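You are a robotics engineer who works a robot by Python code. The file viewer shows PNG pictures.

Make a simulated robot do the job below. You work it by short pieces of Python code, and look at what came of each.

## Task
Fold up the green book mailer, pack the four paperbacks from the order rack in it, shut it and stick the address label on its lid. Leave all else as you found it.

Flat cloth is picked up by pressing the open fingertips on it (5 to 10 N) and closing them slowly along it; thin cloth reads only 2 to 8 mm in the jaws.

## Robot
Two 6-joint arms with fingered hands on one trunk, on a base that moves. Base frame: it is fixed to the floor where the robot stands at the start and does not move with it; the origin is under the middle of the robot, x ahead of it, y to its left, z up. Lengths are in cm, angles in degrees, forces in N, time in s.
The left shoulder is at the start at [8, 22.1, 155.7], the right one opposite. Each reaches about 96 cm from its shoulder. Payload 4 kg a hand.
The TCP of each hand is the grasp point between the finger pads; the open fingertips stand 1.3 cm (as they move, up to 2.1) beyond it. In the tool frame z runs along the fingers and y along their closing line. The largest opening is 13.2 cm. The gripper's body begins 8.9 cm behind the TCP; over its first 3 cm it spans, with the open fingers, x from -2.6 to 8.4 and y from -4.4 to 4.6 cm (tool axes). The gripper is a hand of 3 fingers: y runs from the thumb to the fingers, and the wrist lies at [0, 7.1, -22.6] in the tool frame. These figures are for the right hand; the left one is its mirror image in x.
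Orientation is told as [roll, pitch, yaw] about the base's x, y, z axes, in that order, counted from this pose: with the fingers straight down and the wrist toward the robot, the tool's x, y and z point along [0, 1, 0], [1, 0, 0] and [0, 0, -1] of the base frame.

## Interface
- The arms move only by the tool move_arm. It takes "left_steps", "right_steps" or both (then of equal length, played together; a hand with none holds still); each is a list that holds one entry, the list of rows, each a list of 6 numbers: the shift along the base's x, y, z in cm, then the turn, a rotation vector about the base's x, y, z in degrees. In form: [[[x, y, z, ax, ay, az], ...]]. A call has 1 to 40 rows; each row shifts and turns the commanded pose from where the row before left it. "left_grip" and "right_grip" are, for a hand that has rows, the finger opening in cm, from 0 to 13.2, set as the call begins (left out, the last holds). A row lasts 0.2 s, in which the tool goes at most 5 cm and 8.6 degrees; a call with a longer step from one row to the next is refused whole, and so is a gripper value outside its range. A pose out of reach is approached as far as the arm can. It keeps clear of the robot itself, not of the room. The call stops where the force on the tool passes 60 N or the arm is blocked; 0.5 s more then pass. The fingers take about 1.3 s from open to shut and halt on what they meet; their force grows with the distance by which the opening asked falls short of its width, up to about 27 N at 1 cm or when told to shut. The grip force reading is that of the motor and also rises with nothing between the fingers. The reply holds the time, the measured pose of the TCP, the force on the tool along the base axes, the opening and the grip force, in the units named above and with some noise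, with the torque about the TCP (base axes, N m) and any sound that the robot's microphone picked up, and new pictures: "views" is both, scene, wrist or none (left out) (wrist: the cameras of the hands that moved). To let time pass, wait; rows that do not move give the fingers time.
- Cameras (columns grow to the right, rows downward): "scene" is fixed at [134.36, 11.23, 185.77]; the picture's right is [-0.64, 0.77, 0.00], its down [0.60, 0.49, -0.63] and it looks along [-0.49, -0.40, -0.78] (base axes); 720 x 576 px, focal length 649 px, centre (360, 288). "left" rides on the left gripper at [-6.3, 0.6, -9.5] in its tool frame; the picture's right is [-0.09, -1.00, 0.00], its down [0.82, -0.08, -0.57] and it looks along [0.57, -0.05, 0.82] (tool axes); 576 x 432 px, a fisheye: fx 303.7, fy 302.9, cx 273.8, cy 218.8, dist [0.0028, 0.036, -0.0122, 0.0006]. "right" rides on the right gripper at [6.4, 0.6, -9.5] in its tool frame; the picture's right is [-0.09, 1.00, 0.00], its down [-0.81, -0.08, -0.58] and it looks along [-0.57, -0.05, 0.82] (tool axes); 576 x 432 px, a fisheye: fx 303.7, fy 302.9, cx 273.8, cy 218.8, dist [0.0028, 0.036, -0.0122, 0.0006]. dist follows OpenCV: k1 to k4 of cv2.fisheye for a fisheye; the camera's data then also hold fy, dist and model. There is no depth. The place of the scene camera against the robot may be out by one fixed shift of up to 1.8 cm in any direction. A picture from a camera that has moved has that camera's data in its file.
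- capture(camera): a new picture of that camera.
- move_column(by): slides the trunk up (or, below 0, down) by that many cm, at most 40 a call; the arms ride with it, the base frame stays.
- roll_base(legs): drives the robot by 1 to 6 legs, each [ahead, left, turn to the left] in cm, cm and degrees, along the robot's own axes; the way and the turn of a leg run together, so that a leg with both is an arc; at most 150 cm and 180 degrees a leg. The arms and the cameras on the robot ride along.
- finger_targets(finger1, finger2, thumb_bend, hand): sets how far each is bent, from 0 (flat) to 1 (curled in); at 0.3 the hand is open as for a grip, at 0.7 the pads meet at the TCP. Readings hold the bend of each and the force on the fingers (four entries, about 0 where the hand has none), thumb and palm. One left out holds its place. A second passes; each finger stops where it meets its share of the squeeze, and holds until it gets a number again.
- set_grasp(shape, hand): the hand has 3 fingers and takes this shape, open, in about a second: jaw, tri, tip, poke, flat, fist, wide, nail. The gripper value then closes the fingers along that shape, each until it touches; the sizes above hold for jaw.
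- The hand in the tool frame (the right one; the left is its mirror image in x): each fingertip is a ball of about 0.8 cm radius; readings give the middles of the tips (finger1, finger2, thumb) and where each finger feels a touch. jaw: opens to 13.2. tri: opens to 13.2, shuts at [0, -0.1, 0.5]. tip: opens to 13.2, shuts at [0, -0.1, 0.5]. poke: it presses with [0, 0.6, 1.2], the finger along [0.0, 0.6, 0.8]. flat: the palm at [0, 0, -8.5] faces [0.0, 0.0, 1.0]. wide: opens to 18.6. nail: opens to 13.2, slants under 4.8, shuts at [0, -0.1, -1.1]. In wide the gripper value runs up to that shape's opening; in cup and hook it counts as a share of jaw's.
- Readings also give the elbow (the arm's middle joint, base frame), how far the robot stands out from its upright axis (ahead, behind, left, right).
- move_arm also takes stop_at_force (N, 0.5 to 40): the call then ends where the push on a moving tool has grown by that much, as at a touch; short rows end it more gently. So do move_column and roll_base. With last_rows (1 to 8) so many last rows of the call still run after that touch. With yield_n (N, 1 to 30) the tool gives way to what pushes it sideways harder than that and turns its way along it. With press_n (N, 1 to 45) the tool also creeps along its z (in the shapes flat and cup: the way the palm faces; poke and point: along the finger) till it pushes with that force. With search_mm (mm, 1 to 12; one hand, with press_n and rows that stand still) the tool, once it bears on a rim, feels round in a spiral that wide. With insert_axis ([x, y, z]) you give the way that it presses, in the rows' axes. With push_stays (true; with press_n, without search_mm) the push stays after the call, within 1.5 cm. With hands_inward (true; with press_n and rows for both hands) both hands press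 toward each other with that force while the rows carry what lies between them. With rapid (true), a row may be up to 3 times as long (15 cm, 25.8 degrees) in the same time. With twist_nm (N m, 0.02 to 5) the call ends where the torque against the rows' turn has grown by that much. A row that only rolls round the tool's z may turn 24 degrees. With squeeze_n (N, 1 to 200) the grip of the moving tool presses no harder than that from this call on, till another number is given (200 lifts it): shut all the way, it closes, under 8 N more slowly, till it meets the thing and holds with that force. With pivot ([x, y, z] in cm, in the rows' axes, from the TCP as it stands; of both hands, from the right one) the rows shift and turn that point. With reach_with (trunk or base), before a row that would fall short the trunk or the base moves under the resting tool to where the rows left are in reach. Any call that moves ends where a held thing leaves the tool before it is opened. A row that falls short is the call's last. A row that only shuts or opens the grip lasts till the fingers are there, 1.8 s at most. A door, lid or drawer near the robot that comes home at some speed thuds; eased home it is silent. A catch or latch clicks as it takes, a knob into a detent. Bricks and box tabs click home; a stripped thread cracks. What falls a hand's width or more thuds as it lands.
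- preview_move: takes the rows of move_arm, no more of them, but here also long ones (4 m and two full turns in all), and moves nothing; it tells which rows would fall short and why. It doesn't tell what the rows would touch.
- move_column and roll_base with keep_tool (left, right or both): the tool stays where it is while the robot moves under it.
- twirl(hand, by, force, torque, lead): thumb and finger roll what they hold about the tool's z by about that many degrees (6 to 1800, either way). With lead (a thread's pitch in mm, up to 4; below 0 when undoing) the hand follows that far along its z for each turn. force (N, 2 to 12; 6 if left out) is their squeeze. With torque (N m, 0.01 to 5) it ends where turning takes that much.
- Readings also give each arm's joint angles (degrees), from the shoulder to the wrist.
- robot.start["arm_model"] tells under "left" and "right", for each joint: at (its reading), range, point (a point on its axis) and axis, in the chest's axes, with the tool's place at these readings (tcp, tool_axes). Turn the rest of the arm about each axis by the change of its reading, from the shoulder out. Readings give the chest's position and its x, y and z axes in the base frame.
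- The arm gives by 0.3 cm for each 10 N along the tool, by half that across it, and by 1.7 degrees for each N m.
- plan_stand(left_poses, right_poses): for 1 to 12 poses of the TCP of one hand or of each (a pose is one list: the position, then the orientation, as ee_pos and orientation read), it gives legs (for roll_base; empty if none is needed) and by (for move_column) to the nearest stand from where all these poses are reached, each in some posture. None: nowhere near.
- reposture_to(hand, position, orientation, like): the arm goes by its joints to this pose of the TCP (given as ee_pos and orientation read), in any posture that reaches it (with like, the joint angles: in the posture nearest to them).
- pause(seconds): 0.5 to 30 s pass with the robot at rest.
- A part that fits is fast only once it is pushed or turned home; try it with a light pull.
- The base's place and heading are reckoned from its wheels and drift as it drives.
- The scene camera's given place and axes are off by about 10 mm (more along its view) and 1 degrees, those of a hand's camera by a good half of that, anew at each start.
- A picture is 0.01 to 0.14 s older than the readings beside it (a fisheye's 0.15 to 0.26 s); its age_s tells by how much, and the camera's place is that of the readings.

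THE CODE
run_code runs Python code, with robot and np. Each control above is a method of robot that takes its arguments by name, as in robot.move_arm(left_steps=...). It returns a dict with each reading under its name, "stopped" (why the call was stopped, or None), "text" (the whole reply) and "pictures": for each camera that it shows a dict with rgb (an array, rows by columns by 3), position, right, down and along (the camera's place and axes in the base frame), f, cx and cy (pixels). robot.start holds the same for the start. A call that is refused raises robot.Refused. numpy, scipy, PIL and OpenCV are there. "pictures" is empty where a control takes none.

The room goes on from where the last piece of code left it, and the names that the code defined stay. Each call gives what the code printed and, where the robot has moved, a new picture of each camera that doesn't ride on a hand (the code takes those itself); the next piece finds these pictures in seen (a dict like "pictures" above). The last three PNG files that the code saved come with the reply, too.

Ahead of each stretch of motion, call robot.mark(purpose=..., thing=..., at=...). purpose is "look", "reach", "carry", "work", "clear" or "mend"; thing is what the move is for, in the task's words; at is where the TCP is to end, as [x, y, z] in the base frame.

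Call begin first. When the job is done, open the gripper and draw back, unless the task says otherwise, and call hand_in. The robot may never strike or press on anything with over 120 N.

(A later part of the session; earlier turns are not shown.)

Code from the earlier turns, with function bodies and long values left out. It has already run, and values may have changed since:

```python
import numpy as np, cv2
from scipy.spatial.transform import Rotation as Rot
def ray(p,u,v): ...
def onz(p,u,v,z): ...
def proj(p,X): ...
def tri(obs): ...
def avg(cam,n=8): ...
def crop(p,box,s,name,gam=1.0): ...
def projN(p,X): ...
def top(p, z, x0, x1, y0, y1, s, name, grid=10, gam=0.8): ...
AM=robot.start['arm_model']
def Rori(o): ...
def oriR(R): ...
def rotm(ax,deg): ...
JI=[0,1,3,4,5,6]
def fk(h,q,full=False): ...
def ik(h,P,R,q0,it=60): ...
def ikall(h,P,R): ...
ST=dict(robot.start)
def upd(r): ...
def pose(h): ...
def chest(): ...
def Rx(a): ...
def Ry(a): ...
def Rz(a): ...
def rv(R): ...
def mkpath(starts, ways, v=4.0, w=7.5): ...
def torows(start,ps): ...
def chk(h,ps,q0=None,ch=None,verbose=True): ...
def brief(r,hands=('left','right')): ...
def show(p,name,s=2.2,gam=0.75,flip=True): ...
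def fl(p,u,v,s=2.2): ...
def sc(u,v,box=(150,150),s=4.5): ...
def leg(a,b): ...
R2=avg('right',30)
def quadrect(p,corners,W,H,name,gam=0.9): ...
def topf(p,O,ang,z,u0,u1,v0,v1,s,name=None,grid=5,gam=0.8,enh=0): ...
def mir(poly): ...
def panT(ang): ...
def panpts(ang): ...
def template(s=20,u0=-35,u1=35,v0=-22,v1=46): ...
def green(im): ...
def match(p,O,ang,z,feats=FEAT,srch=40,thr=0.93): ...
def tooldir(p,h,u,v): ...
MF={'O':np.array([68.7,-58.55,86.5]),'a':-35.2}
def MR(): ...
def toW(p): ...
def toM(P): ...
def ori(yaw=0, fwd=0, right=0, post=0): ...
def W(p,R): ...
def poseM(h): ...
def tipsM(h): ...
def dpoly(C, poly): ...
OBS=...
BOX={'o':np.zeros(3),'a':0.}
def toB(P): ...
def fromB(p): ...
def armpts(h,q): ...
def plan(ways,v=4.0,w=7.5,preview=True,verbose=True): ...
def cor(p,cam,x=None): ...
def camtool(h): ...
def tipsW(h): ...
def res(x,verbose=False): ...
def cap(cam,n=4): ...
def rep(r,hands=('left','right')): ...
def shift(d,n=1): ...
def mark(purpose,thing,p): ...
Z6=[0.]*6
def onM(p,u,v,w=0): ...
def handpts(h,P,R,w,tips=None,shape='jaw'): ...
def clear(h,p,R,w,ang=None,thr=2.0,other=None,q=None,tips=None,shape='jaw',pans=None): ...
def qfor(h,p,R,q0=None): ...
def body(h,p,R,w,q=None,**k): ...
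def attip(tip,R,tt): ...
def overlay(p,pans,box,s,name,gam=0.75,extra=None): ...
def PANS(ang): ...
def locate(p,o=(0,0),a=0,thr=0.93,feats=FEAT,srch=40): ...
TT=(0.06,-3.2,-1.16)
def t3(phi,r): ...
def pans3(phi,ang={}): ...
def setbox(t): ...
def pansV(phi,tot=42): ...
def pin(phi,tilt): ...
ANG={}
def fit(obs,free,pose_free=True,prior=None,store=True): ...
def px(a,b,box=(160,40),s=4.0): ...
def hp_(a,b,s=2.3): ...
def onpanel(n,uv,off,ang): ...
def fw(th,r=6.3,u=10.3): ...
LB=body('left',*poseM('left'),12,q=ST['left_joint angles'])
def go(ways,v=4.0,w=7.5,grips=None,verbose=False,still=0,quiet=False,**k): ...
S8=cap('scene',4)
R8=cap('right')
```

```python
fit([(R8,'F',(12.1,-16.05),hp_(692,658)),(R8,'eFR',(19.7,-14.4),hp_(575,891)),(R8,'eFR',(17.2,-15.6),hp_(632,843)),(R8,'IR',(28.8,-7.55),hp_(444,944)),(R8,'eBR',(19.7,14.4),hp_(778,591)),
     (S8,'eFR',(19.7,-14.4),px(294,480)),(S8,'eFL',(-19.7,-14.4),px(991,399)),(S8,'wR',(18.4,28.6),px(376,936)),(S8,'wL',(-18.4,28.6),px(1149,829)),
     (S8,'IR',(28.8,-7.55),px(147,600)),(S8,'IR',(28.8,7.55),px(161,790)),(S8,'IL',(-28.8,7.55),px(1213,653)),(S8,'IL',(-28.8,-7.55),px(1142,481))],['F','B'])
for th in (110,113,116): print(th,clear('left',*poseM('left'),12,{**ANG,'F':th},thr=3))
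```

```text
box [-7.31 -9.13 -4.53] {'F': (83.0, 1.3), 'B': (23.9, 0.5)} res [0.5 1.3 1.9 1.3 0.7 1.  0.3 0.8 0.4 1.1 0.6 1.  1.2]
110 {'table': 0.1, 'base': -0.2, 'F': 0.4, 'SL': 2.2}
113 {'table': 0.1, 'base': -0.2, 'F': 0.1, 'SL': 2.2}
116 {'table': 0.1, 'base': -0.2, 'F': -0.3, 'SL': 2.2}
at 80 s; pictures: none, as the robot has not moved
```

```python
# analytic, vectorised IK from the left arm's model (right = mirror image)
_m=AM['left'];_P=np.array(_m['point']);_A=np.array(_m['axis']);_at=np.array(_m['at'])
SH=np.array([7.62,22.2,0.0]);_E=_P[3]-_P[1];_Wr=_P[5]-_P[3]
L1=np.hypot(_E[0],_E[2]);L2=np.hypot(_Wr[0],_Wr[2]);e0=np.arctan2(_E[2],_E[0]);f0=np.arctan2(_Wr[2],_Wr[0])
_T0=np.array(_m['tool_axes']).T;WT=_T0.T@(_P[5]-np.array(_m['tcp']));print(WT,L1,L2)
a5=np.array([_A[4][0],0,_A[4][2]]);a5/=np.linalg.norm(a5);a6=np.array([0,-1.,0]);Bw=np.c_[a5,a6,np.cross(a5,a6)]
_T1=rotm(a6,-_at[5])@_T0;print(rotm(a6,-_at[5])@_A[6],a5)
sg7=np.sign((rotm(a6,-_at[5])@_A[6])@a5)
def aik(h,p,R,flip=False,ch=None):
    # p (N,3), R (N,3,3) in the mailer frame -> q (N,6), ok, elbow, wrist (mailer frame)
    c,A=ch or chest();M=A.T@MR();t=A.T@(MF['O']-c)
    P=p@M.T+t;Rc=M@R;sy=np.array([1,-1.,1]) if h=='right' else np.ones(3)
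    if h=='right': P=P*sy;Rc=sy[:,None]*Rc*np.array([-1,1,1.])
    Wp=P+Rc@WT-SH;q1=np.arctan2(Wp[:,1],Wp[:,0]);rho=np.hypot(Wp[:,0],Wp[:,1]);d=np.hypot(rho,Wp[:,2])
    ok=d<L1+L2-0.05;d=np.minimum(d,L1+L2-0.05);al=np.arctan2(Wp[:,2],rho)
    e=al-np.arccos(np.clip((L1**2+d**2-L2**2)/(2*L1*d),-1,1));El=np.c_[L1*np.cos(e),L1*np.sin(e)];f=np.arctan2(Wp[:,2]-El[:,1],rho-El[:,0])
    q2=np.degrees(e-e0)+_at[1];q4=np.degrees(f-f0-(e-e0))+_at[3]
    Ra=(Rot.from_rotvec(q1[:,None]*np.array([0,0,1.]))*Rot.from_rotvec((f-f0)[:,None]*a6)).as_matrix()
    X=Bw.T@(Ra.transpose(0,2,1)@Rc@_T1.T)@Bw
    b=np.arccos(np.clip(X[:,0,0],-1,1));s=1 if flip else -1
    a=np.arctan2(s*X[:,1,0],-s*X[:,2,0]);g=np.arctan2(s*X[:,0,1],s*X[:,0,2])
    q=np.c_[np.degrees(q1),q2,q4,np.degrees(a),np.degrees(s*b),sg7*np.degrees(g)]
    Ew=np.c_[El[:,0]*np.cos(q1),El[:,0]*np.sin(q1),El[:,1]]+SH
    back=lambda Z:((Z*sy)-t)@M
    return q,ok,back(Ew),back(Wp+SH)
for h in ('left','right'):
    P,R=poseM(h);print(aik(h,P[None],R[None])[0],np.array(ST[h+'_joint angles'])[JI])
LO=np.array([-95,-58,14,-158,-109,-166.]);HI=np.array([100,118,142,158,109,166.])
_HS={}
def hs(h,w,shape='jaw',tips=None):
    k=(h,w,shape,str(tips))
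    if k not in _HS: _HS[k]=handpts(h,np.zeros(3),np.eye(3),w,tips,shape)
    return _HS[k]
def prep(poly):
    n=np.zeros(3)
    for a,b in zip(poly,np.roll(poly,-1,0)): n+=np.cross(a-poly[0],b-poly[0])
    n/=np.linalg.norm(n);e1=(poly[1]-poly[0])/np.linalg.norm(poly[1]-poly[0]);e2=np.cross(n,e1)
    pl=np.c_[(poly-poly[0])@e1,(poly-poly[0])@e2];pl=cv2.convexHull(pl.astype(np.float32),clockwise=False)[:,0].astype(float)
    return poly[0],np.c_[e1,e2,n],pl
def dpolyN(C,pr):
    o,E,pl=pr;X=(C-o)@E;x,y=X[...,0],X[...,1];d2=np.full(x.shape,1e9);ins=np.ones(x.shape,bool)
    for a,b in zip(pl,np.roll(pl,-1,0)):
        e=b-a;t=np.clip(((x-a[0])*e[0]+(y-a[1])*e[1])/(e@e),0,1)
        d2=np.minimum(d2,(x-a[0]-t*e[0])**2+(y-a[1]-t*e[1])**2);ins&=(e[0]*(y-a[1])-e[1]*(x-a[0]))>=0
    return np.sqrt(np.where(ins,0,d2)+X[...,2]**2)
def dtable(C):
    D=np.stack([-(C[...,1]+20.9-0.325*C[...,0])*0.951,-(C[...,0]+27.4+0.322*(C[...,1]+29.5))*0.952,C[...,2]+0.1],-1)
    return np.where(D.max(-1)>0,np.linalg.norm(np.maximum(D,0),axis=-1),D.max(-1))
def evalposes(h,p,R,H,pans,touch=(),skip=(),other=None,marg=(0.7,1.0,2.5,2.5)):
    # returns a penalty for each pose; H = hand spheres; skip = sphere indices free to touch the panels in touch
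    q,ok,E,Wr=aik(h,p,R);pen=np.where(ok,0,50.)+(np.maximum(LO-q,0)+np.maximum(q-HI,0)).sum(1)*2+np.maximum(12-np.abs(q[:,4]),0)
    idx=np.where(pen<1)[0];pen[pen>=1]+=200
    if len(idx)==0: return pen,q
    C=p[idx,None]+np.einsum('nij,kj->nki',R[idx],H[0]);ts=np.linspace(0,0.85,7)[None,:,None]
    C=np.concatenate([C,E[idx,None]*(1-ts)+Wr[idx,None]*ts],1);r=np.r_[H[1],np.full(7,4.8)]
    def add(d,m): pen[idx]+=10*np.maximum(m-d.min(1),0)**2+0.3*np.maximum(m+1.5-d.min(1),0)
    dt=dtable(C)-r;dt[:,list(skip)]+=0.7;add(dt,marg[1])
    for n,pl in OBS.items(): add(dpolyN(C,prep(pl))-r,marg[2])
    dm=np.full(C.shape[:2],99.)
    for n,pl in pans.items():
        d=dpolyN(C,prep(pl))-r-0.1
        if n in touch:
            for j,k in enumerate(skip): d[:,k]+=(9 if j==0 else 0.6)
        dm=np.minimum(dm,d)
    add(dm,marg[0])
    if other is not None:
        oc,orr=other;d=np.stack([(np.linalg.norm(C-c,axis=2)-rr_).astype(np.float32) for c,rr_ in zip(oc[::2],orr[::2])],0).min(0)-r
        add(d,marg[3])
    return pen,q
RS=Rot.random(9000,random_state=1).as_matrix()
def dp(h,frames,H,tt,skip,other=None,Rset=None,start=None,lam=0.0015,marg=(0.7,1.0,2.5,2.5),keep=500):
    # frames: list of (tip point(s), panels, touch names)
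    Rset=RS if Rset is None else Rset;cands=[]
    for tip,pans,touch in frames:
        p=np.asarray(tip)-Rset@np.array(tt);pen,q=evalposes(h,p,Rset,H,pans,touch,skip,other,marg)
        i=np.argsort(pen)[:keep];cands.append((p[i],Rset[i],pen[i],q[i]))
    def dist(Ra,qa,Rb,qb):
        tr=np.einsum('aij,bij->ab',Ra,Rb);return np.degrees(np.arccos(np.clip((tr-1)/2,-1,1)))**2+0.15*((qa[:,None]-qb[None])**2).sum(2)
    cost=cands[0][2].copy();bk=[]
    if start is not None: cost+=0.15*lam*dist(start[0][None],start[1][None],cands[0][1],cands[0][3])[0]
    for a,b in zip(cands[:-1],cands[1:]):
        M=cost[:,None]+lam*dist(a[1],a[3],b[1],b[3]);bk.append(M.argmin(0));cost=M.min(0)+b[2]
    i=cost.argmin();path=[i]
    for b in bk[::-1]: path.append(b[path[-1]])
    path=path[::-1]
    return [(c[0][i],c[1][i],c[2][i],c[3][i]) for c,i in zip(cands,path)],cost.min()
import time
t0=time.time();frames=[]
for B in (22,40,60,80,100,118):
    ang={**ANG,'B':B,'lid':0 if B<30 else 4}
    frames.append((onpanel('wR',(14.2,23),-0.92,ang),PANS(ang),('wR','lid')))
for nm,H,tt,sk in (('nail thumb',hs('right',4.6,'nail'),TT,(35,34,33)),('jaw thumb',hs('right',13.2),(0,-7.45,0.4),(35,34,33)),('jaw9 thumb',hs('right',9.0),(0,-5.35,0.4),(35,34,33))):
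    res_,c=dp('right',frames,H,tt,sk);print(nm,c,time.time()-t0)
    for p,R,pen,q in res_: print('  ',p,'z',R[:,2],'y',R[:,1],round(pen,1),q.round())
```

```text
[ -0.     7.07 -22.56] 37.68917351176595 34.40424683087831
[-0.97  0.    0.25] [-0.97  0.    0.25]
[[-18.61   5.15  84.65 -39.06 -96.28 -81.89]] [-18.5   4.5  85.8 -39.2 -96.5 -82.3]
[[-55.9  -12.24 105.35 -11.93 -81.74  44.96]] [-56.3 -12.5 105.9 -12.  -82.   45.3]
nail thumb 3.0271741181674736 3.5013034343719482
   [6.8  9.99 6.93] z [-0.97  0.08 -0.21] y [-0.21 -0.65  0.73] 0.7 [   1.   29.   37.   57.  -42. -139.]
   [ 6.95  7.11 11.33] z [-0.98 -0.03 -0.18] y [-0.1  -0.74  0.66] 0.3 [   2.   23.   54.   56.  -52. -141.]
   [ 7.05  2.66 14.22] z [-0.98 -0.12 -0.17] y [ 0.03 -0.88  0.47] 0.3 [   3.   15.   67.   64.  -56. -155.]
   [ 6.93 -2.33 16.  ] z [-0.96 -0.21 -0.19] y [ 0.11 -0.89  0.44] 0.2 [   2.    9.   79.   62.  -62. -154.]
   [ 6.56 -7.63 15.91] z [-0.96 -0.2  -0.21] y [ 0.12 -0.92  0.37] 0.2 [   1.    0.   89.   63.  -60. -157.]
   [  6.25 -12.21  14.15] z [-0.95 -0.2  -0.25] y [ 0.13 -0.95  0.27] 0.2 [  -0.   -7.   94.   65.  -56. -165.]
jaw thumb 25.932224099707533 6.891094207763672
   [12.81  5.87  5.9 ] z [ 0.2   0.03 -0.98] y [ 0.58 -0.81  0.1 ] 6.4 [-17.  21.  72.  -1. -57. 163.]
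   [12.61  3.39 10.33] z [ 0.16  0.02 -0.99] y [ 0.57 -0.82  0.08] 7.9 [-17.  17.  85.   1. -65. 164.]
   [14.33  2.83 15.9 ] z [-0.01 -0.68 -0.73] y [ 0.83 -0.41  0.37] 5.2 [ -5.  48.  35.  36. -94. 146.]
   [13.94 -2.02 17.83] z [-0.01 -0.68 -0.73] y [ 0.83 -0.41  0.37] 0.4 [  -6.   36.   61.   37. -104.  155.]
   [13.53 -7.23 17.98] z [-0.01 -0.68 -0.73] y [ 0.83 -0.41  0.37] 0.2 [  -7.   27.   77.   38. -108.  160.]
   [ 13.17 -11.71  16.57] z [-0.01 -0.68 -0.73] y [ 0.83 -0.41  0.37] 0.2 [  -9.   19.   85.   39. -108.  162.]
jaw9 thumb 6.604593232789218 10.322067975997925
   [ 9.85 10.03  9.66] z [-0.85  0.43  0.3 ] y [ 0.17 -0.32  0.93] 2.0 [   4.   29.   23.   95.  -48. -135.]
   [10.11  6.81 13.7 ] z [-0.92  0.14  0.36] y [ 0.25 -0.49  0.84] 1.0 [   7.   29.   26.   91.  -61. -147.]
   [10.63  3.07 16.85] z [-0.91 -0.14  0.39] y [ 0.4  -0.48  0.78] 0.5 [   8.   35.   20.   85.  -76. -154.]
   [10.8  -2.14 18.09] z [-0.86 -0.39  0.33] y [ 0.51 -0.57  0.64] 0.3 [   8.   29.   34.   83.  -84. -160.]
   [10.35 -7.63 18.01] z [-0.86 -0.43  0.27] y [ 0.5  -0.62  0.6 ] 0.4 [   7.   16.   57.   81.  -85. -156.]
   [ 10.03 -12.05  16.63] z [-0.83 -0.53  0.16] y [ 0.51 -0.62  0.59] 0.4 [   6.   11.   66.   75.  -88. -157.]
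at 80 s; pictures: none, as the robot has not moved
```

```python
def sweep(base,keys):
    out={}
    for i,k in enumerate(keys):
        P_=PANS({**base,**k})
        for n in P_:
            if n in ('base','SL','SR','PL','PR','IL','IR') and i>0: continue
            out[n if i==0 else f'{n}{i}']=P_[n]
    return out
SW=sweep(ANG,[{'B':90,'lid':10},{'B':105,'lid':12,'F':100},{'B':119,'lid':14,'F':118}])
q0=np.array(ST['left_joint angles'])[JI]
for w,tt,sk in ((0.3,(0,-1.0,0.4),(35,34,33,11,23,10,22)),(0.3,(1.2,0.95,0.5),(23,11,35,34,10,22))):
  H=hs('left',w)
  for tp in ((-9,-3),(-9,0),(-9,2),(-10.5,1),(-6,-2)):
    p=fromB((*tp,0.95))-RS@np.array(tt);pen,q=evalposes('left',p,RS,H,SW,('base',),sk)
    i=np.argsort(pen+0.0002*((q-q0)**2).sum(1))[:2]
    for j in i: print(tp,round(pen[j],1),'z',RS[j][:,2],'y',RS[j][:,1],q[j].round())
```

```text
(-9, -3) 29.4 z [ 0.49  0.38 -0.78] y [ 0.86 -0.37  0.36] [  11.  -11.   99.   -1.  -53. -112.]
(-9, -3) 29.3 z [ 0.16  0.66 -0.74] y [-0.43  0.72  0.54] [ 14.  -7.  95.  23. -95.  -6.]
(-9, 0) 18.4 z [ 0.88  0.08 -0.46] y [0.25 0.74 0.62] [  19.   35.   27.   17. -100.  -82.]
(-9, 0) 8.9 z [ 0.83 -0.16 -0.54] y [-0.02 -0.97  0.26] [ 24.  17.  54.  58. -73. 158.]
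(-9, 2) 29.1 z [ 0.89  0.25 -0.39] y [0.08 0.75 0.66] [ 21.  34.  26.  25. -96. -79.]
(-9, 2) 30.7 z [ 0.92 -0.07 -0.39] y [ 0.27 -0.62  0.74] [  22.   21.   49.   41.  -72. -159.]
(-10.5, 1) 18.3 z [ 0.81  0.17 -0.57] y [0.23 0.79 0.57] [  19.   29.   42.   16. -104.  -71.]
(-10.5, 1) 20.7 z [ 0.74  0.23 -0.63] y [-0.22  0.97  0.1 ] [  21.   40.   17.   26. -108.  -40.]
(-6, -2) 33.5 z [ 0.28  0.51 -0.81] y [ 0.95 -0.24  0.18] [ -6. -15. 100. -30. -54. -78.]
(-6, -2) 33.6 z [-0.03  0.85 -0.52] y [0.74 0.37 0.56] [-18. -17.  96. -40. -64.  -6.]
(-9, -3) 30.5 z [-0.46  0.28 -0.84] y [ 0.76 -0.38 -0.53] [-24.  -6.  86. -74. -77. -81.]
(-9, -3) 31.1 z [ 0.4   0.41 -0.82] y [0.05 0.89 0.46] [  12.    1.   89.   11. -109.  -32.]
(-9, 0) 23.7 z [ 0.85 -0.11 -0.51] y [0.46 0.61 0.64] [ 17.  35.  28.   8. -99. -94.]
(-9, 0) 20.6 z [ 0.4   0.51 -0.76] y [-0.9   0.38 -0.22] [  22.    5.   75.   60. -102.   30.]
(-9, 2) 11.8 z [ 0.1   0.65 -0.75] y [-0.99  0.16  0.01] [ 14.  -4.  87.  55. -79.  36.]
(-9, 2) 18.3 z [ 0.11  0.67 -0.73] y [-0.96  0.25  0.09] [ 14.  -4.  87.  52. -81.  30.]
(-10.5, 1) 22.7 z [ 0.79 -0.04 -0.61] y [0.42 0.76 0.5 ] [  17.   33.   35.    6. -105.  -79.]
(-10.5, 1) 18.4 z [ 0.69  0.39 -0.61] y [-0.7   0.13 -0.7 ] [  28.   23.   38.   78. -108.   37.]
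(-6, -2) 30.5 z [-0.25  0.5  -0.83] y [-0.06 -0.86 -0.5 ] [ -13.  -18.   97.  -63.  -17. -128.]
(-6, -2) 32.2 z [-0.65  0.16 -0.74] y [ 0.58 -0.51 -0.63] [-32.   3.  71. -81. -87. -88.]
at 80 s; pictures: none, as the robot has not moved
```

```python
def ev1(h,p,R,H,pans,touch=(),skip=(),other=None):
    pen,q=evalposes(h,np.array(p)[None],R[None],H,pans,touch,skip,other);return round(float(pen[0]),1),q[0].round()
for yaw,fwd,rt in ((-90,0,15),(-90,0,25),(-90,10,20),(-90,-8,20),(-110,0,20),(-130,0,20),(-70,5,20),(-150,0,15)):
  for tp in ((-17,-1),(-18.5,0)):
    R=ori(yaw,fwd,rt,post=BOX['a']);p=fromB((*tp,1.0))-R@np.array([0,0,0.5])
    print(yaw,fwd,rt,tp,ev1('left',p,R,hs('left',0.3),SW,('SL','PL'),(35,34,33,11,23,10,22)),clear('left',p,R,0.3,pans=SW,thr=1.5))
```

```text
-90 0 15 (-17, -1) (112.7, array([   9.,   10.,   80.,  -24.,  -83., -108.])) {'table': 0.2, 'SL': -0.1, 'PL': 1.4, 'lid1': 0.8, 'wL1': -2.4, 'T1': 0.4, 'eFL2': 1.0, 'wL2': -2.6}
-90 0 15 (-18.5, 0) (83.0, array([  10.,   13.,   77.,  -24.,  -81., -109.])) {'table': 0.2, 'SL': -0.1, 'PL': 0.3, 'IL': 0.9, 'wL1': -2.1, 'wL2': -1.1}
-90 0 25 (-17, -1) (27.0, array([  14.,   13.,   76.,  -14.,  -83., -113.])) {'table': -0.0, 'SL': -0.2, 'PL': 1.0, 'IL': 1.3, 'wL1': -0.6, 'eFL2': 1.0, 'wL2': -0.9}
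-90 0 25 (-18.5, 0) (2.1, array([  15.,   16.,   73.,  -14.,  -82., -114.])) {'table': -0.0, 'SL': -0.2, 'PL': 0.3, 'IL': 0.6, 'wL1': 0.7, 'wL2': 0.7}
-90 10 20 (-17, -1) (40.5, array([  13.,    6.,   86.,  -16.,  -76., -107.])) {'table': 0.1, 'SL': -0.1, 'PL': 1.2, 'wL1': 0.7, 'eFL2': 0.2, 'wL2': -1.3}
-90 10 20 (-18.5, 0) (13.3, array([  14.,    8.,   83.,  -15.,  -75., -108.])) {'table': 0.1, 'SL': -0.1, 'PL': 0.3, 'IL': 0.7, 'wL1': 0.6, 'eFL2': 1.1, 'wL2': -0.4}
-90 -8 20 (-17, -1) (64.9, array([  10.,   17.,   71.,  -21.,  -87., -113.])) {'table': 0.1, 'SL': -0.1, 'PL': 1.2, 'wL': -0.2, 'wL1': -1.8, 'wL2': -1.2}
-90 -8 20 (-18.5, 0) (16.1, array([  11.,   19.,   67.,  -21.,  -86., -114.])) {'table': 0.1, 'SL': -0.1, 'PL': 0.3, 'IL': 0.7, 'wL': -0.5, 'wL1': -0.1, 'eBL2': 1.3, 'wL2': 0.1}
-110 0 20 (-17, -1) (63.6, array([  13.,    8.,   83.,  -12.,  -72., -129.])) {'table': 0.1, 'SL': -0.1, 'PL': 1.3, 'wL1': -0.9, 'eFL2': -0.1, 'wL2': -1.8}
-110 0 20 (-18.5, 0) (12.6, array([  14.,   11.,   79.,  -11.,  -71., -130.])) {'table': 0.1, 'SL': -0.1, 'PL': 0.4, 'IL': 0.8, 'wL1': -0.3, 'eFL2': 0.9, 'wL2': -0.2}
-130 0 20 (-17, -1) (45.3, array([  15.,    6.,   85.,    0.,  -64., -151.])) {'table': 0.2, 'SL': -0.1, 'eFL1': 1.4, 'wL1': 0.3, 'eFL2': -0.7, 'wL2': -1.4}
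-130 0 20 (-18.5, 0) (6.5, array([  17.,    9.,   82.,    1.,  -63., -153.])) {'table': 0.2, 'SL': -0.1, 'PL': 0.5, 'IL': 1.0, 'wL1': 0.6, 'eFL2': 0.3, 'wL2': -0.0}
-70 5 20 (-17, -1) (64.2, array([ 12.,  13.,  77., -20., -92., -92.])) {'table': 0.1, 'SL': -0.2, 'PL': 1.3, 'wL1': -1.5, 'wL2': -1.8}
-70 5 20 (-18.5, 0) (17.9, array([ 13.,  15.,  74., -20., -90., -93.])) {'table': 0.1, 'SL': -0.2, 'PL': 0.3, 'IL': 0.8, 'wL1': -0.6, 'eBL2': 1.2, 'wL2': -0.2}
-150 0 15 (-17, -1) (217.4, array([  16.,    4.,   87.,   10.,  -58., -175.])) {'table': 0.2, 'SL': -0.0, 'eFL1': 1.0, 'wL1': 0.1, 'eBL2': 1.5, 'eFL2': -1.0, 'wL2': -1.8}
-150 0 15 (-18.5, 0) (220.5, array([  17.,    6.,   84.,   11.,  -57., -176.])) {'table': 0.2, 'SL': -0.0, 'PL': 0.7, 'IL': 1.3, 'wL1': 0.5, 'eBL2': 1.3, 'eFL2': 0.0, 'wL2': -0.6}
at 80 s; pictures: none, as the robot has not moved
```

```python
P,R=poseM('left');piv=tipsM('left')[[1,2]].mean(0)-[0,0,0.7]
Rn=rotm(Rz(BOX['a'])@[1,0,0],-9);p2,R2_=piv+Rn@(P-piv),Rn@R
print(clear('left',p2,R2_,12,{**ANG,'F':118},thr=3),qfor('left',p2,R2_))
mark('work','front wall of the mailer (overbend)',fw(118)[0])
r=go({'left':[(p2,R2_)]},w=3,still=2,press_n=22,insert_axis=[0,0,-1],push_stays=True,quiet=True)
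r=go({'right':[fw(80),fw(95),fw(107),fw(117)]},v=1.6,still=2)
S8=cap('scene',4);R8=cap('right');ANG['F']=117
overlay(S8,PANS(ANG),(160,40,480,370),4.0,'c1.png');overlay(R8,PANS(ANG),(0,0,576,432),2.3,'r.png')
```

```text
{'table': -0.1, 'base': -0.3, 'F': 0.5, 'SL': 2.3} (array([ -17.96,   11.16,    0.  ,   76.62,  -38.58, -101.28,  -86.83]), np.float64(0.006158442018270708))
t 83.5 stopped: None
  left M [ -9.98 -11.2    1.42] F [-3.01 -0.76 20.9 ] w 11.9 gf 0.0 ff [0.0, 19.1, 0.0, 0.1, 2.4, 0.0] tips [[-3.19, -12.78, 1.29], [-3.12, -10.38, 0.9], [-16.94, -10.93, 0.85]]
  right M [  1.3  -13.14   7.49] F [ 0.23 -3.13  1.3 ] w 4.62 gf 0.1 ff [0.0, 0.1, 0.0, 0.0, 3.4, 0.0] tips [[-0.42, -12.36, 10.41], [1.78, -11.37, 10.43], [2.67, -16.03, 6.13]]
  > left_touch: [-, [1.63, 7.41, 1.2], [0.38, -7.34, 1.08]]
  > right_touch: [-, -, [-0.53, -3.19, -0.21]]
at 84 s; pictures: scene, c1.png, r.png
```

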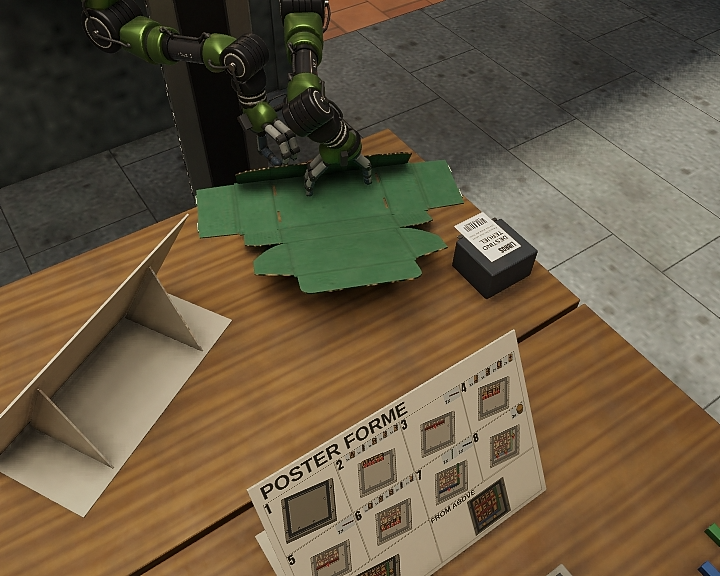

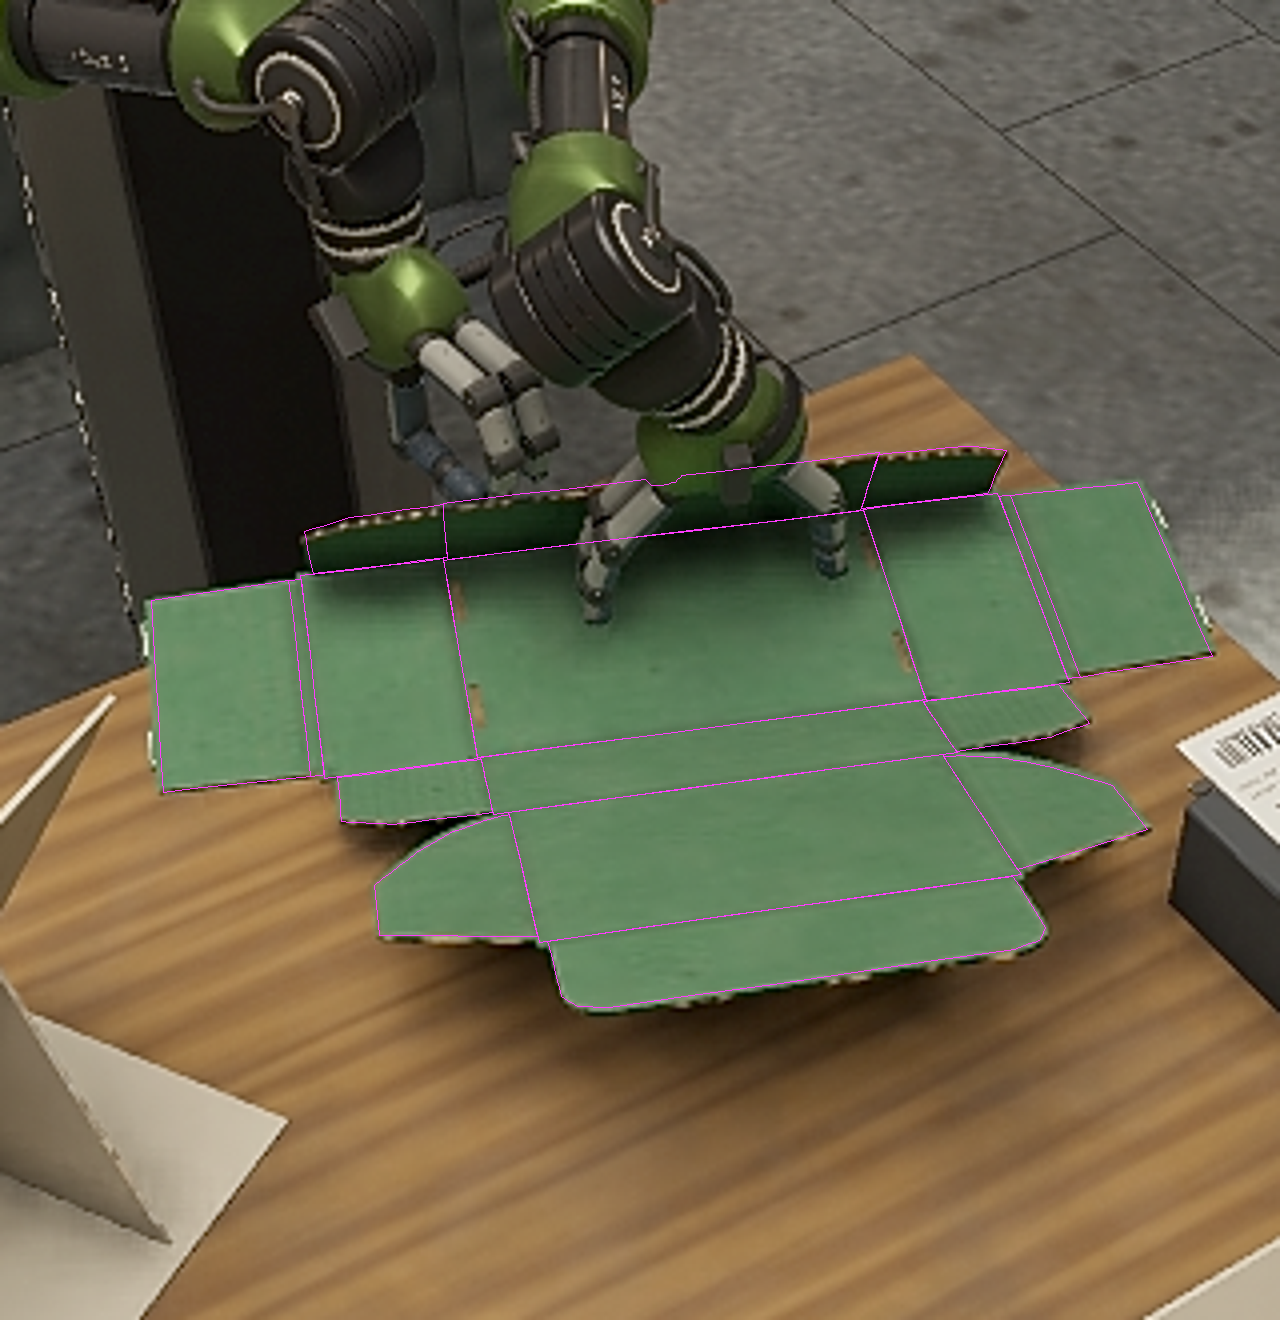

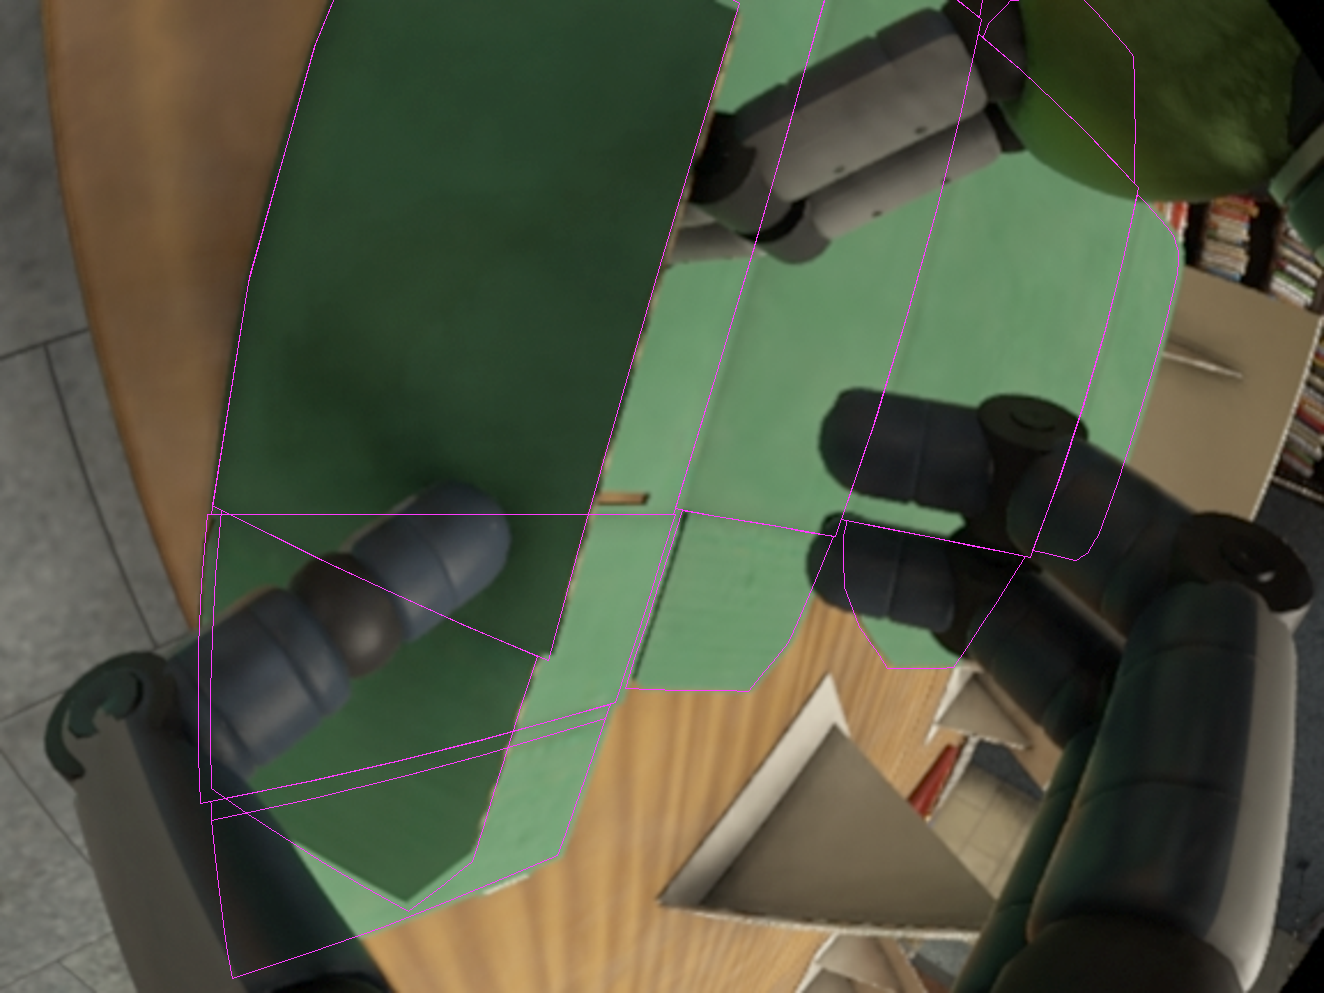

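```python
ANG['F']=89
RLh=ori(-90,2,32,post=BOX['a']);pLh=fromB((-19,0,1.05))-RLh@np.array([0,0,0.5])
SW=sweep(ANG,[{'B':90,'lid':10},{'B':105,'lid':12},{'B':119,'lid':14}])
print(ev1('left',pLh,RLh,hs('left',0.3),SW,('SL','PL'),(35,34,33,11,23,10,22)),clear('left',pLh,RLh,0.3,pans=SW,thr=2))
def near(R,n,s,seed=0):
    g=np.random.default_rng(seed);return Rot.from_rotvec(np.radians(g.normal(size=(n,3))*s)).as_matrix()@R
def Rzy(z,y):
    z=np.array(z,float);z/=np.linalg.norm(z);y=np.array(y,float);y-=z*(y@z);y/=np.linalg.norm(y);return np.c_[np.cross(y,z),y,z]
frames=[]
for B,l in ((20,0),(40,0),(60,4),(80,8),(100,10),(118,10)):
    ang={**ANG,'B':B,'lid':l}
    frames.append((onpanel('wR',(14.2,23.5),-0.92,ang),PANS(ang),('wR','lid')))
LO[5],HI[5]=-160,160
Rset=np.concatenate([near(Rzy([-1,0,-0.25],[0,-0.7,0.7]),5000,22),near(Rzy([-1,0,-0.25],[0,1,0]),5000,40)])
FT=(0,3.1,-1.1)
for nm,H,tt,sk in (('nail thumb',hs('right',4.6,'nail'),TT,(35,34,33)),('nail f1',hs('right',4.6,'nail'),(1.2,3.1,-1.1),(11,23,10,22))):
    res_,c=dp('right',frames,H,tt,sk,Rset=Rset,lam=0.001);print(nm,c)
    for p,R,pen,q in res_: print('  ',p,'z',R[:,2],'y',R[:,1],round(pen,1),q.round())
    if nm=='nail thumb': BW=res_
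```

```text
(4.9, array([  19.,   17.,   70.,   -6.,  -82., -117.])) {'table': -0.1, 'SL': -0.3, 'PL': -0.1, 'IL': 0.2}
nail thumb 2.792552148303433
   [ 6.79 10.7   6.63] z [-0.97  0.2  -0.13] y [-0.23 -0.66  0.71] 0.6 [   0.   27.   37.   67.  -36. -144.]
   [ 6.91  7.84 11.25] z [-0.99  0.05 -0.14] y [-0.13 -0.75  0.65] 0.4 [   2.   21.   54.   60.  -47. -142.]
   [ 6.83  3.08 14.87] z [-0.98 -0.07 -0.19] y [-0.04 -0.84  0.54] 0.3 [   2.   14.   72.   56.  -55. -143.]
   [ 6.68 -2.73 16.6 ] z [-0.95 -0.18 -0.26] y [ 0.04 -0.89  0.46] 0.2 [   1.    7.   85.   54.  -62. -146.]
   [ 6.32 -8.56 15.99] z [-0.92 -0.18 -0.36] y [ 0.05 -0.94  0.34] 0.2 [  -1.   -2.   97.   51.  -60. -151.]
   [  5.99 -13.18  13.79] z [-0.89 -0.14 -0.44] y [ 0.05 -0.98  0.21] 0.2 [  -4.  -10.  103.   50.  -52. -158.]
nail f1 17.00026163699356
   [ 5.22 12.29  5.11] z [-0.44  0.84 -0.3 ] y [ 0.78  0.19 -0.6 ] 10.0 [ -9.  27.  21. 131. -64. -13.]
   [ 5.6   8.9  10.87] z [-0.76  0.63 -0.17] y [ 0.48  0.36 -0.8 ] 1.1 [ -2.  27.  25. 121. -87.   8.]
   [ 5.61  3.4  13.71] z [-0.88  0.47  0.03] y [ 0.4   0.79 -0.47] 0.5 [   1.   29.   23.  102. -105.  -14.]
   [ 5.41 -2.19 14.38] z [-0.93  0.34  0.16] y [ 0.35  0.94 -0.01] 0.4 [   2.   20.   40.   89. -107.  -34.]
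   [ 5.27 -7.41 13.23] z [-0.96  0.18  0.21] y [0.25 0.89 0.39] 0.4 [   1.   15.   49.   76. -107.  -54.]
   [  4.75 -11.28  11.15] z [-0.94  0.09  0.33] y [0.28 0.73 0.62] 0.4 [   0.   14.   45.   73. -101.  -78.]
at 84 s; pictures: none, as the robot has not moved
```

```python
def afk(h,q6,ch=None):
    c,A=ch or chest();q=np.zeros(7);q[JI]=q6
    R=np.eye(3);e=e0+np.radians(q[1]-_at[1]);f=f0+np.radians(q[1]-_at[1]+q[3]-_at[3]);R1=Rz(q[0])
    Wp=SH+R1@np.array([L1*np.cos(e)+L2*np.cos(f),0,L1*np.sin(e)+L2*np.sin(f)])
    Rc=R1@rotm(a6,np.degrees(f-f0))@rotm(a5,q[4])@rotm(a6,q[5])@rotm(a5,sg7*q[6])@_T1
    U,_,Vt=np.linalg.svd(Rc);Rc=U@Vt;P=Wp-Rc@WT
    if h=='right': sy=np.array([1,-1.,1]);P=P*sy;Rc=sy[:,None]*Rc*np.array([-1,1,1.])
    M=A.T@MR();t=A.T@(MF['O']-c);U,_,Vt=np.linalg.svd(M.T@Rc)
    return np.linalg.solve(M,P-t),U@Vt
def q6(h,p,R): return aik(h,np.array(p,float)[None],np.array(R)[None],flip=ST[h+'_joint angles'][5]>0)[0][0]
P,R=poseM('right');a_,b_=afk('right',q6('right',P,R));print(a_-P,rv(b_@R.T))
from scipy.interpolate import PchipInterpolator
def seg_len(a,b,v,w): return max(np.linalg.norm(b[0]-a[0])/v,np.linalg.norm(rv(b[1]@a[1].T))/w)
def jpath(ways,v=4.0,w=7.5,joint=True,ease=True):
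    # ways: hand -> list of poses (same count). Smooth path through them; v,w may be lists per segment
    hands=list(ways);n=len(ways[hands[0]]);pts={h:[poseM(h)]+[(np.array(p,float),R) for p,R in ways[h]] for h in hands}
    vs=v if isinstance(v,(list,tuple)) else [v]*n;ws=w if isinstance(w,(list,tuple)) else [w]*n
    T=np.r_[0,np.cumsum([max(0.3,max(seg_len(pts[h][i],pts[h][i+1],vs[i],ws[i]) for h in hands)) for i in range(n)])]
    F={}
    for h in hands:
        Q=np.array([q6(h,*x) for x in pts[h]]);sp=PchipInterpolator(T,Q) if n>1 else (lambda t,Q=Q:Q[0]+(Q[1]-Q[0])*t/T[-1])
        err=[(x[0]-afk(h,q)[0],rv(x[1]@afk(h,q)[1].T)) for x,q in zip(pts[h],Q)]
        ep=np.array([np.r_[a,b] for a,b in err])
        def f(t,h=h,sp=sp,ep=ep):
            p,R=afk(h,sp(t));e=np.array([np.interp(t,T,ep[:,k]) for k in range(6)]);return p+e[:3],Rot.from_rotvec(np.radians(e[3:])).as_matrix()@R
        F[h]=f
    ts=np.linspace(0,T[-1],160);S={h:[F[h](t) for t in ts] for h in hands}
    d=[max(1e-4,max(seg_len(S[h][i],S[h][i+1],vs[min(n-1,np.searchsorted(T,ts[i],'right')-1)],ws[min(n-1,np.searchsorted(T,ts[i],'right')-1)]) for h in hands)) for i in range(159)]
    c=np.r_[0,np.cumsum(d)];N=int(np.ceil(c[-1]-1e-3));wts=np.ones(max(N,1))
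    if ease and N>=4: wts=np.r_[0.55,np.ones(N-1),0.5]
    tt=np.interp(np.cumsum(wts)/wts.sum()*c[-1],c,ts)
    return {h:[F[h](t) for t in tt] for h in hands}
def audit(pp,H,pans,thr=1.5,every=1,ign=()):
    n=len(next(iter(pp.values())))
    for h in pp:
        p=np.array([x[0] for x in pp[h]]);R=np.array([x[1] for x in pp[h]]);q,ok,E,Wr=aik(h,p,R)
        print(h,n,'rows ok',ok.all(),'qmin',q.min(0).round(),'qmax',q.max(0).round())
    def bd(h,i):
        p,R=pp[h][i] if h in pp else poseM(h);Hh=H[h](i/max(n-1,1)) if callable(H[h]) else H[h]
        q,ok,E,Wr=aik(h,p[None],R[None]);ts=np.linspace(0,0.85,7)[:,None]
        return np.r_[p+Hh[0]@R.T,E*(1-ts)+Wr*ts],np.r_[Hh[1],np.full(7,4.8)]
    for i in range(0,n,every):
        B={h:bd(h,i) for h in ('left','right')};pn=pans(i/max(n-1,1)) if callable(pans) else pans;msg=''
        for h in pp:
            C,r=B[h];o={'table':(dtable(C)-r).min()}
            for k,pl in {**OBS,**pn}.items():
                d=dpolyN(C,prep(pl))-r-0.1;o[k]=d.min()-(1.5 if k in OBS else 0)
            o={k:round(float(x)+(1.5 if k in OBS else 0),1) for k,x in o.items() if x<thr and k not in ign}
            if o: msg+=f' {h[0].upper()}{o}'
        d=(np.linalg.norm(B['left'][0][:,None]-B['right'][0][None],axis=2)-B['left'][1][:,None]-B['right'][1][None]).min()
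        if d<3: msg+=f' hands {d:.1f}'
        if msg: print(' ',i,msg)
def run(pp,grips=None,still=0,quiet=False,preview=True,**k):
    kw={h+'_steps':[torows(pose(h),[W(*x) for x in pp[h]])+[Z6]*still] for h in pp}
    if preview:
        t=robot.preview_move(**kw)['text']
        if 'every row is in reach' not in t: raise Exception(t)
    for h,g in (grips or {}).items(): kw[h+'_grip']=g
    r=upd(robot.move_arm(**kw,**k))
    if not quiet: rep(r)
    return r
p0,Rb0=BW[0][:2]
PLn,RLn=poseM('left')
ways={'right':[fw(82),(np.array([13,-20,10.]),Rzy([-0.7,0.5,-0.5],[-0.3,0.3,0.9])),(np.array([16.5,-2,9.]),Rzy([-0.9,0.35,-0.2],[-0.25,-0.4,0.9])),(p0+np.array([6.5,-1.5,0.3]),Rb0),(p0,Rb0)],
      'left':[(PLn+[0,0,0.6],RLn),(fromB((-9,-0.5,4)),ori(-90,0,8,post=BOX['a'])),(fromB((-17,0,4)),ori(-90,2,25,post=BOX['a'])),(pLh+[0,0,2.0],RLh),(pLh+[0,0,0.9],RLh)]}
pp=jpath(ways,v=[2.5,4,4,4,2.5])
audit(pp,{'right':hs('right',4.6,'nail'),'left':lambda t:hs('left',float(np.round(np.interp(t,[0,0.6],[12,0.3]))))},PANS(ANG))
```

```text
[-0.  0.  0.] [-0.  0.  0.]
right 20 rows ok True qmin [ -49.  -29.   37.   -7.  -92. -144.] qmax [ 10.  27. 121.  67. -36.  34.]
left 20 rows ok True qmin [ -17.    7.   71.  -38. -102. -118.] qmax [ 19.  17.  88.  -6. -83. -87.]
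  0  R{'F': -0.8, 'eFR': 0.6} L{'table': 0.3, 'base': 0.1} hands 2.2
  1  R{'F': 0.6} L{'table': 0.7, 'base': 0.5}
  2  R{'eFR': 1.1} L{'table': 1.3, 'base': 1.0}
  3  R{'eFR': 1.1} L{'base': 1.4}
  16  R{'card': 2.4, 'wR': 1.5} L{'SL': 1.5}
  17  R{'card': 2.4, 'wR': 1.1} L{'table': 1.2, 'SL': 1.0, 'PL': 1.1, 'IL': 1.5}
  18  R{'wR': 1.1} L{'table': 1.0, 'SL': 0.7, 'PL': 0.9, 'IL': 1.2}
  19  R{'wR': 1.0} L{'table': 0.9, 'SL': 0.7, 'PL': 0.8, 'IL': 1.2}
at 84 s; pictures: none, as the robot has not moved
```

```python
R2c=cor(R2,'right')
bl=onM(R2c,*fl(R2,519,1037,2.5),0.1);br=onM(R2c,*fl(R2,805,700,2.5),0.1);bk=onM(R8,*hp_(660,903),0.1);bk2=onM(S8,*px(287,1121),0.1);print(bl,br,bk,bk2)
o,d=ray(S8,*px(113,697));o=toM(o);d=MR().T@d;e=(br-bl)/np.linalg.norm(br-bl);tl=o+d*((bl-o)@e)/(d@e);print(tl,np.linalg.norm(tl-bl))
o,d=ray(R2c,*fl(R2,641,418,2.5));o=toM(o);d=MR().T@d;print(o+d*((br-o)@e)/(d@e),tl+br-bl)
OBS['card']=np.array([bl,br,tl+br-bl,tl])
OBS['gusset']=np.array([[24.7,24.6,0],[38.3,13.2,0],[30.5,20.2,20.]])
audit(pp,{'right':hs('right',4.6,'nail'),'left':hs('left',0.3)},{},thr=2.5,ign=('table',))
```

```text
[33.45  7.2   0.1 ] [60.93 38.43  0.1 ] [33.56  7.56  0.1 ] [19.03 19.22  0.1 ]
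[21.98 17.29 26.95] 30.8902676036009
[49.8  48.22 26.26] [49.46 48.52 26.95]
right 20 rows ok True qmin [ -49.  -29.   37.   -7.  -92. -144.] qmax [ 10.  27. 121.  67. -36.  34.]
left 20 rows ok True qmin [ -17.    7.   71.  -38. -102. -118.] qmax [ 19.  17.  88.  -6. -83. -87.]
  0  hands 2.2
  15  R{'card': 3.2}
  16  R{'card': 2.0}
  17  R{'card': 2.2}
  18  R{'card': 3.4}
at 84 s; pictures: none, as the robot has not moved
```

```python
Rb0=Rz(-7)@BW[0][1];tip0=frames[0][0];p0=tip0-Rb0@np.array(TT)
Rpre=Rz(-14)@BW[0][1]
ways['right']=[fw(80),(np.array([14,-21,10.]),Rzy([-0.7,0.5,-0.5],[-0.3,0.3,0.9])),(np.array([17.5,-4,8.]),Rzy([-0.85,0.45,-0.2],[-0.3,-0.35,0.9])),(p0+np.array([5.6,-3.2,-0.6]),Rpre),(p0,Rb0)]
pp=jpath(ways,v=[2.5,4,4,4,2.5])
audit(pp,{'right':hs('right',4.6,'nail'),'left':lambda t:hs('left',float(np.round(np.interp(t,[0,0.6],[12,0.3]))))},PANS(ANG),thr=2.5,ign=('table','SL','PL','IL','base'))
```

```text
right 20 rows ok True qmin [ -49.  -31.   46.   -7.  -92. -132.] qmax [ 10.  22. 122.  60. -30.  34.]
left 20 rows ok True qmin [ -17.    7.   71.  -38. -102. -118.] qmax [ 19.  17.  88.  -6. -83. -87.]
  0  R{'F': -0.8, 'eFR': 0.6} hands 2.2
  1  R{'F': 0.5, 'eFR': 1.7} hands 2.9
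  2  R{'F': 1.5, 'eFR': 1.3}
  3  R{'F': 2.1, 'eFR': 1.4}
  4  R{'eFR': 1.9}
  15  R{'IR': 2.1}
  16  R{'IR': 1.7, 'wR': 1.9}
  17  R{'wR': 1.0}
  18  R{'eBR': 1.5, 'wR': 1.1}
  19  R{'eBR': 0.8, 'wR': 1.0}
at 84 s; pictures: none, as the robot has not moved
```

```python
mark('reach','back wall and lid of the mailer',p0)
r=run(pp,grips={'left':0.3})
r=upd(robot.move_arm(left_steps=[[Z6]*6],press_n=22,insert_axis=[0,0,-1],push_stays=True));rep(r)
S9=cap('scene',4);R9=cap('right')
overlay(S9,PANS(ANG),(100,40,480,370),3.6,'c1.png');overlay(R9,PANS(ANG),(0,0,576,432),2.3,'r.png')
```

```text
t 88.9 stopped: None
  left M [-26.46  -7.94   1.66] F [ 3.18 -1.07  5.1 ] w 0.28 gf 0.0 ff [0.0, 0.1, 0.0, 0.1, 5.1, 0.0] tips [[-25.54, -9.17, 1.68], [-25.39, -6.79, 1.67], [-26.91, -7.94, 1.03]]
  right M [ 6.69 11.04  6.66] F [-0.15  0.39 -1.1 ] w 4.51 gf 0.1 ff [0.1, 0.1, 0.0, 0.2, 0.0, 0.1] tips [[6.54, 7.89, 8.12], [6.94, 9.58, 9.79], [8.91, 12.68, 4.55]]
  > left_touch: [-, -, [-0.56, -0.67, 1.3]]
t 90.7 stopped: None
  left M [-26.55  -7.78   1.33] F [ 0.78 -5.67 24.  ] w 0.32 gf 0.0 ff [0.0, 0.0, 0.0, 0.0, 24.1, 0.0] tips [[-25.64, -9.0, 1.35], [-25.48, -6.63, 1.34], [-26.9, -7.75, 0.96]]
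  right M [ 6.74 10.83  6.87] F [-0.26  0.55  0.2 ] w 4.51 gf 0.2 ff [0.0, 0.0, 0.0, 0.0, 0.0, 0.0] tips [[6.6, 7.68, 8.33], [7.0, 9.37, 10.0], [8.95, 12.48, 4.76]]
  > left_touch: [-, -, [-0.45, -0.49, 1.2]]
at 91 s; pictures: scene, c1.png, r.png
```

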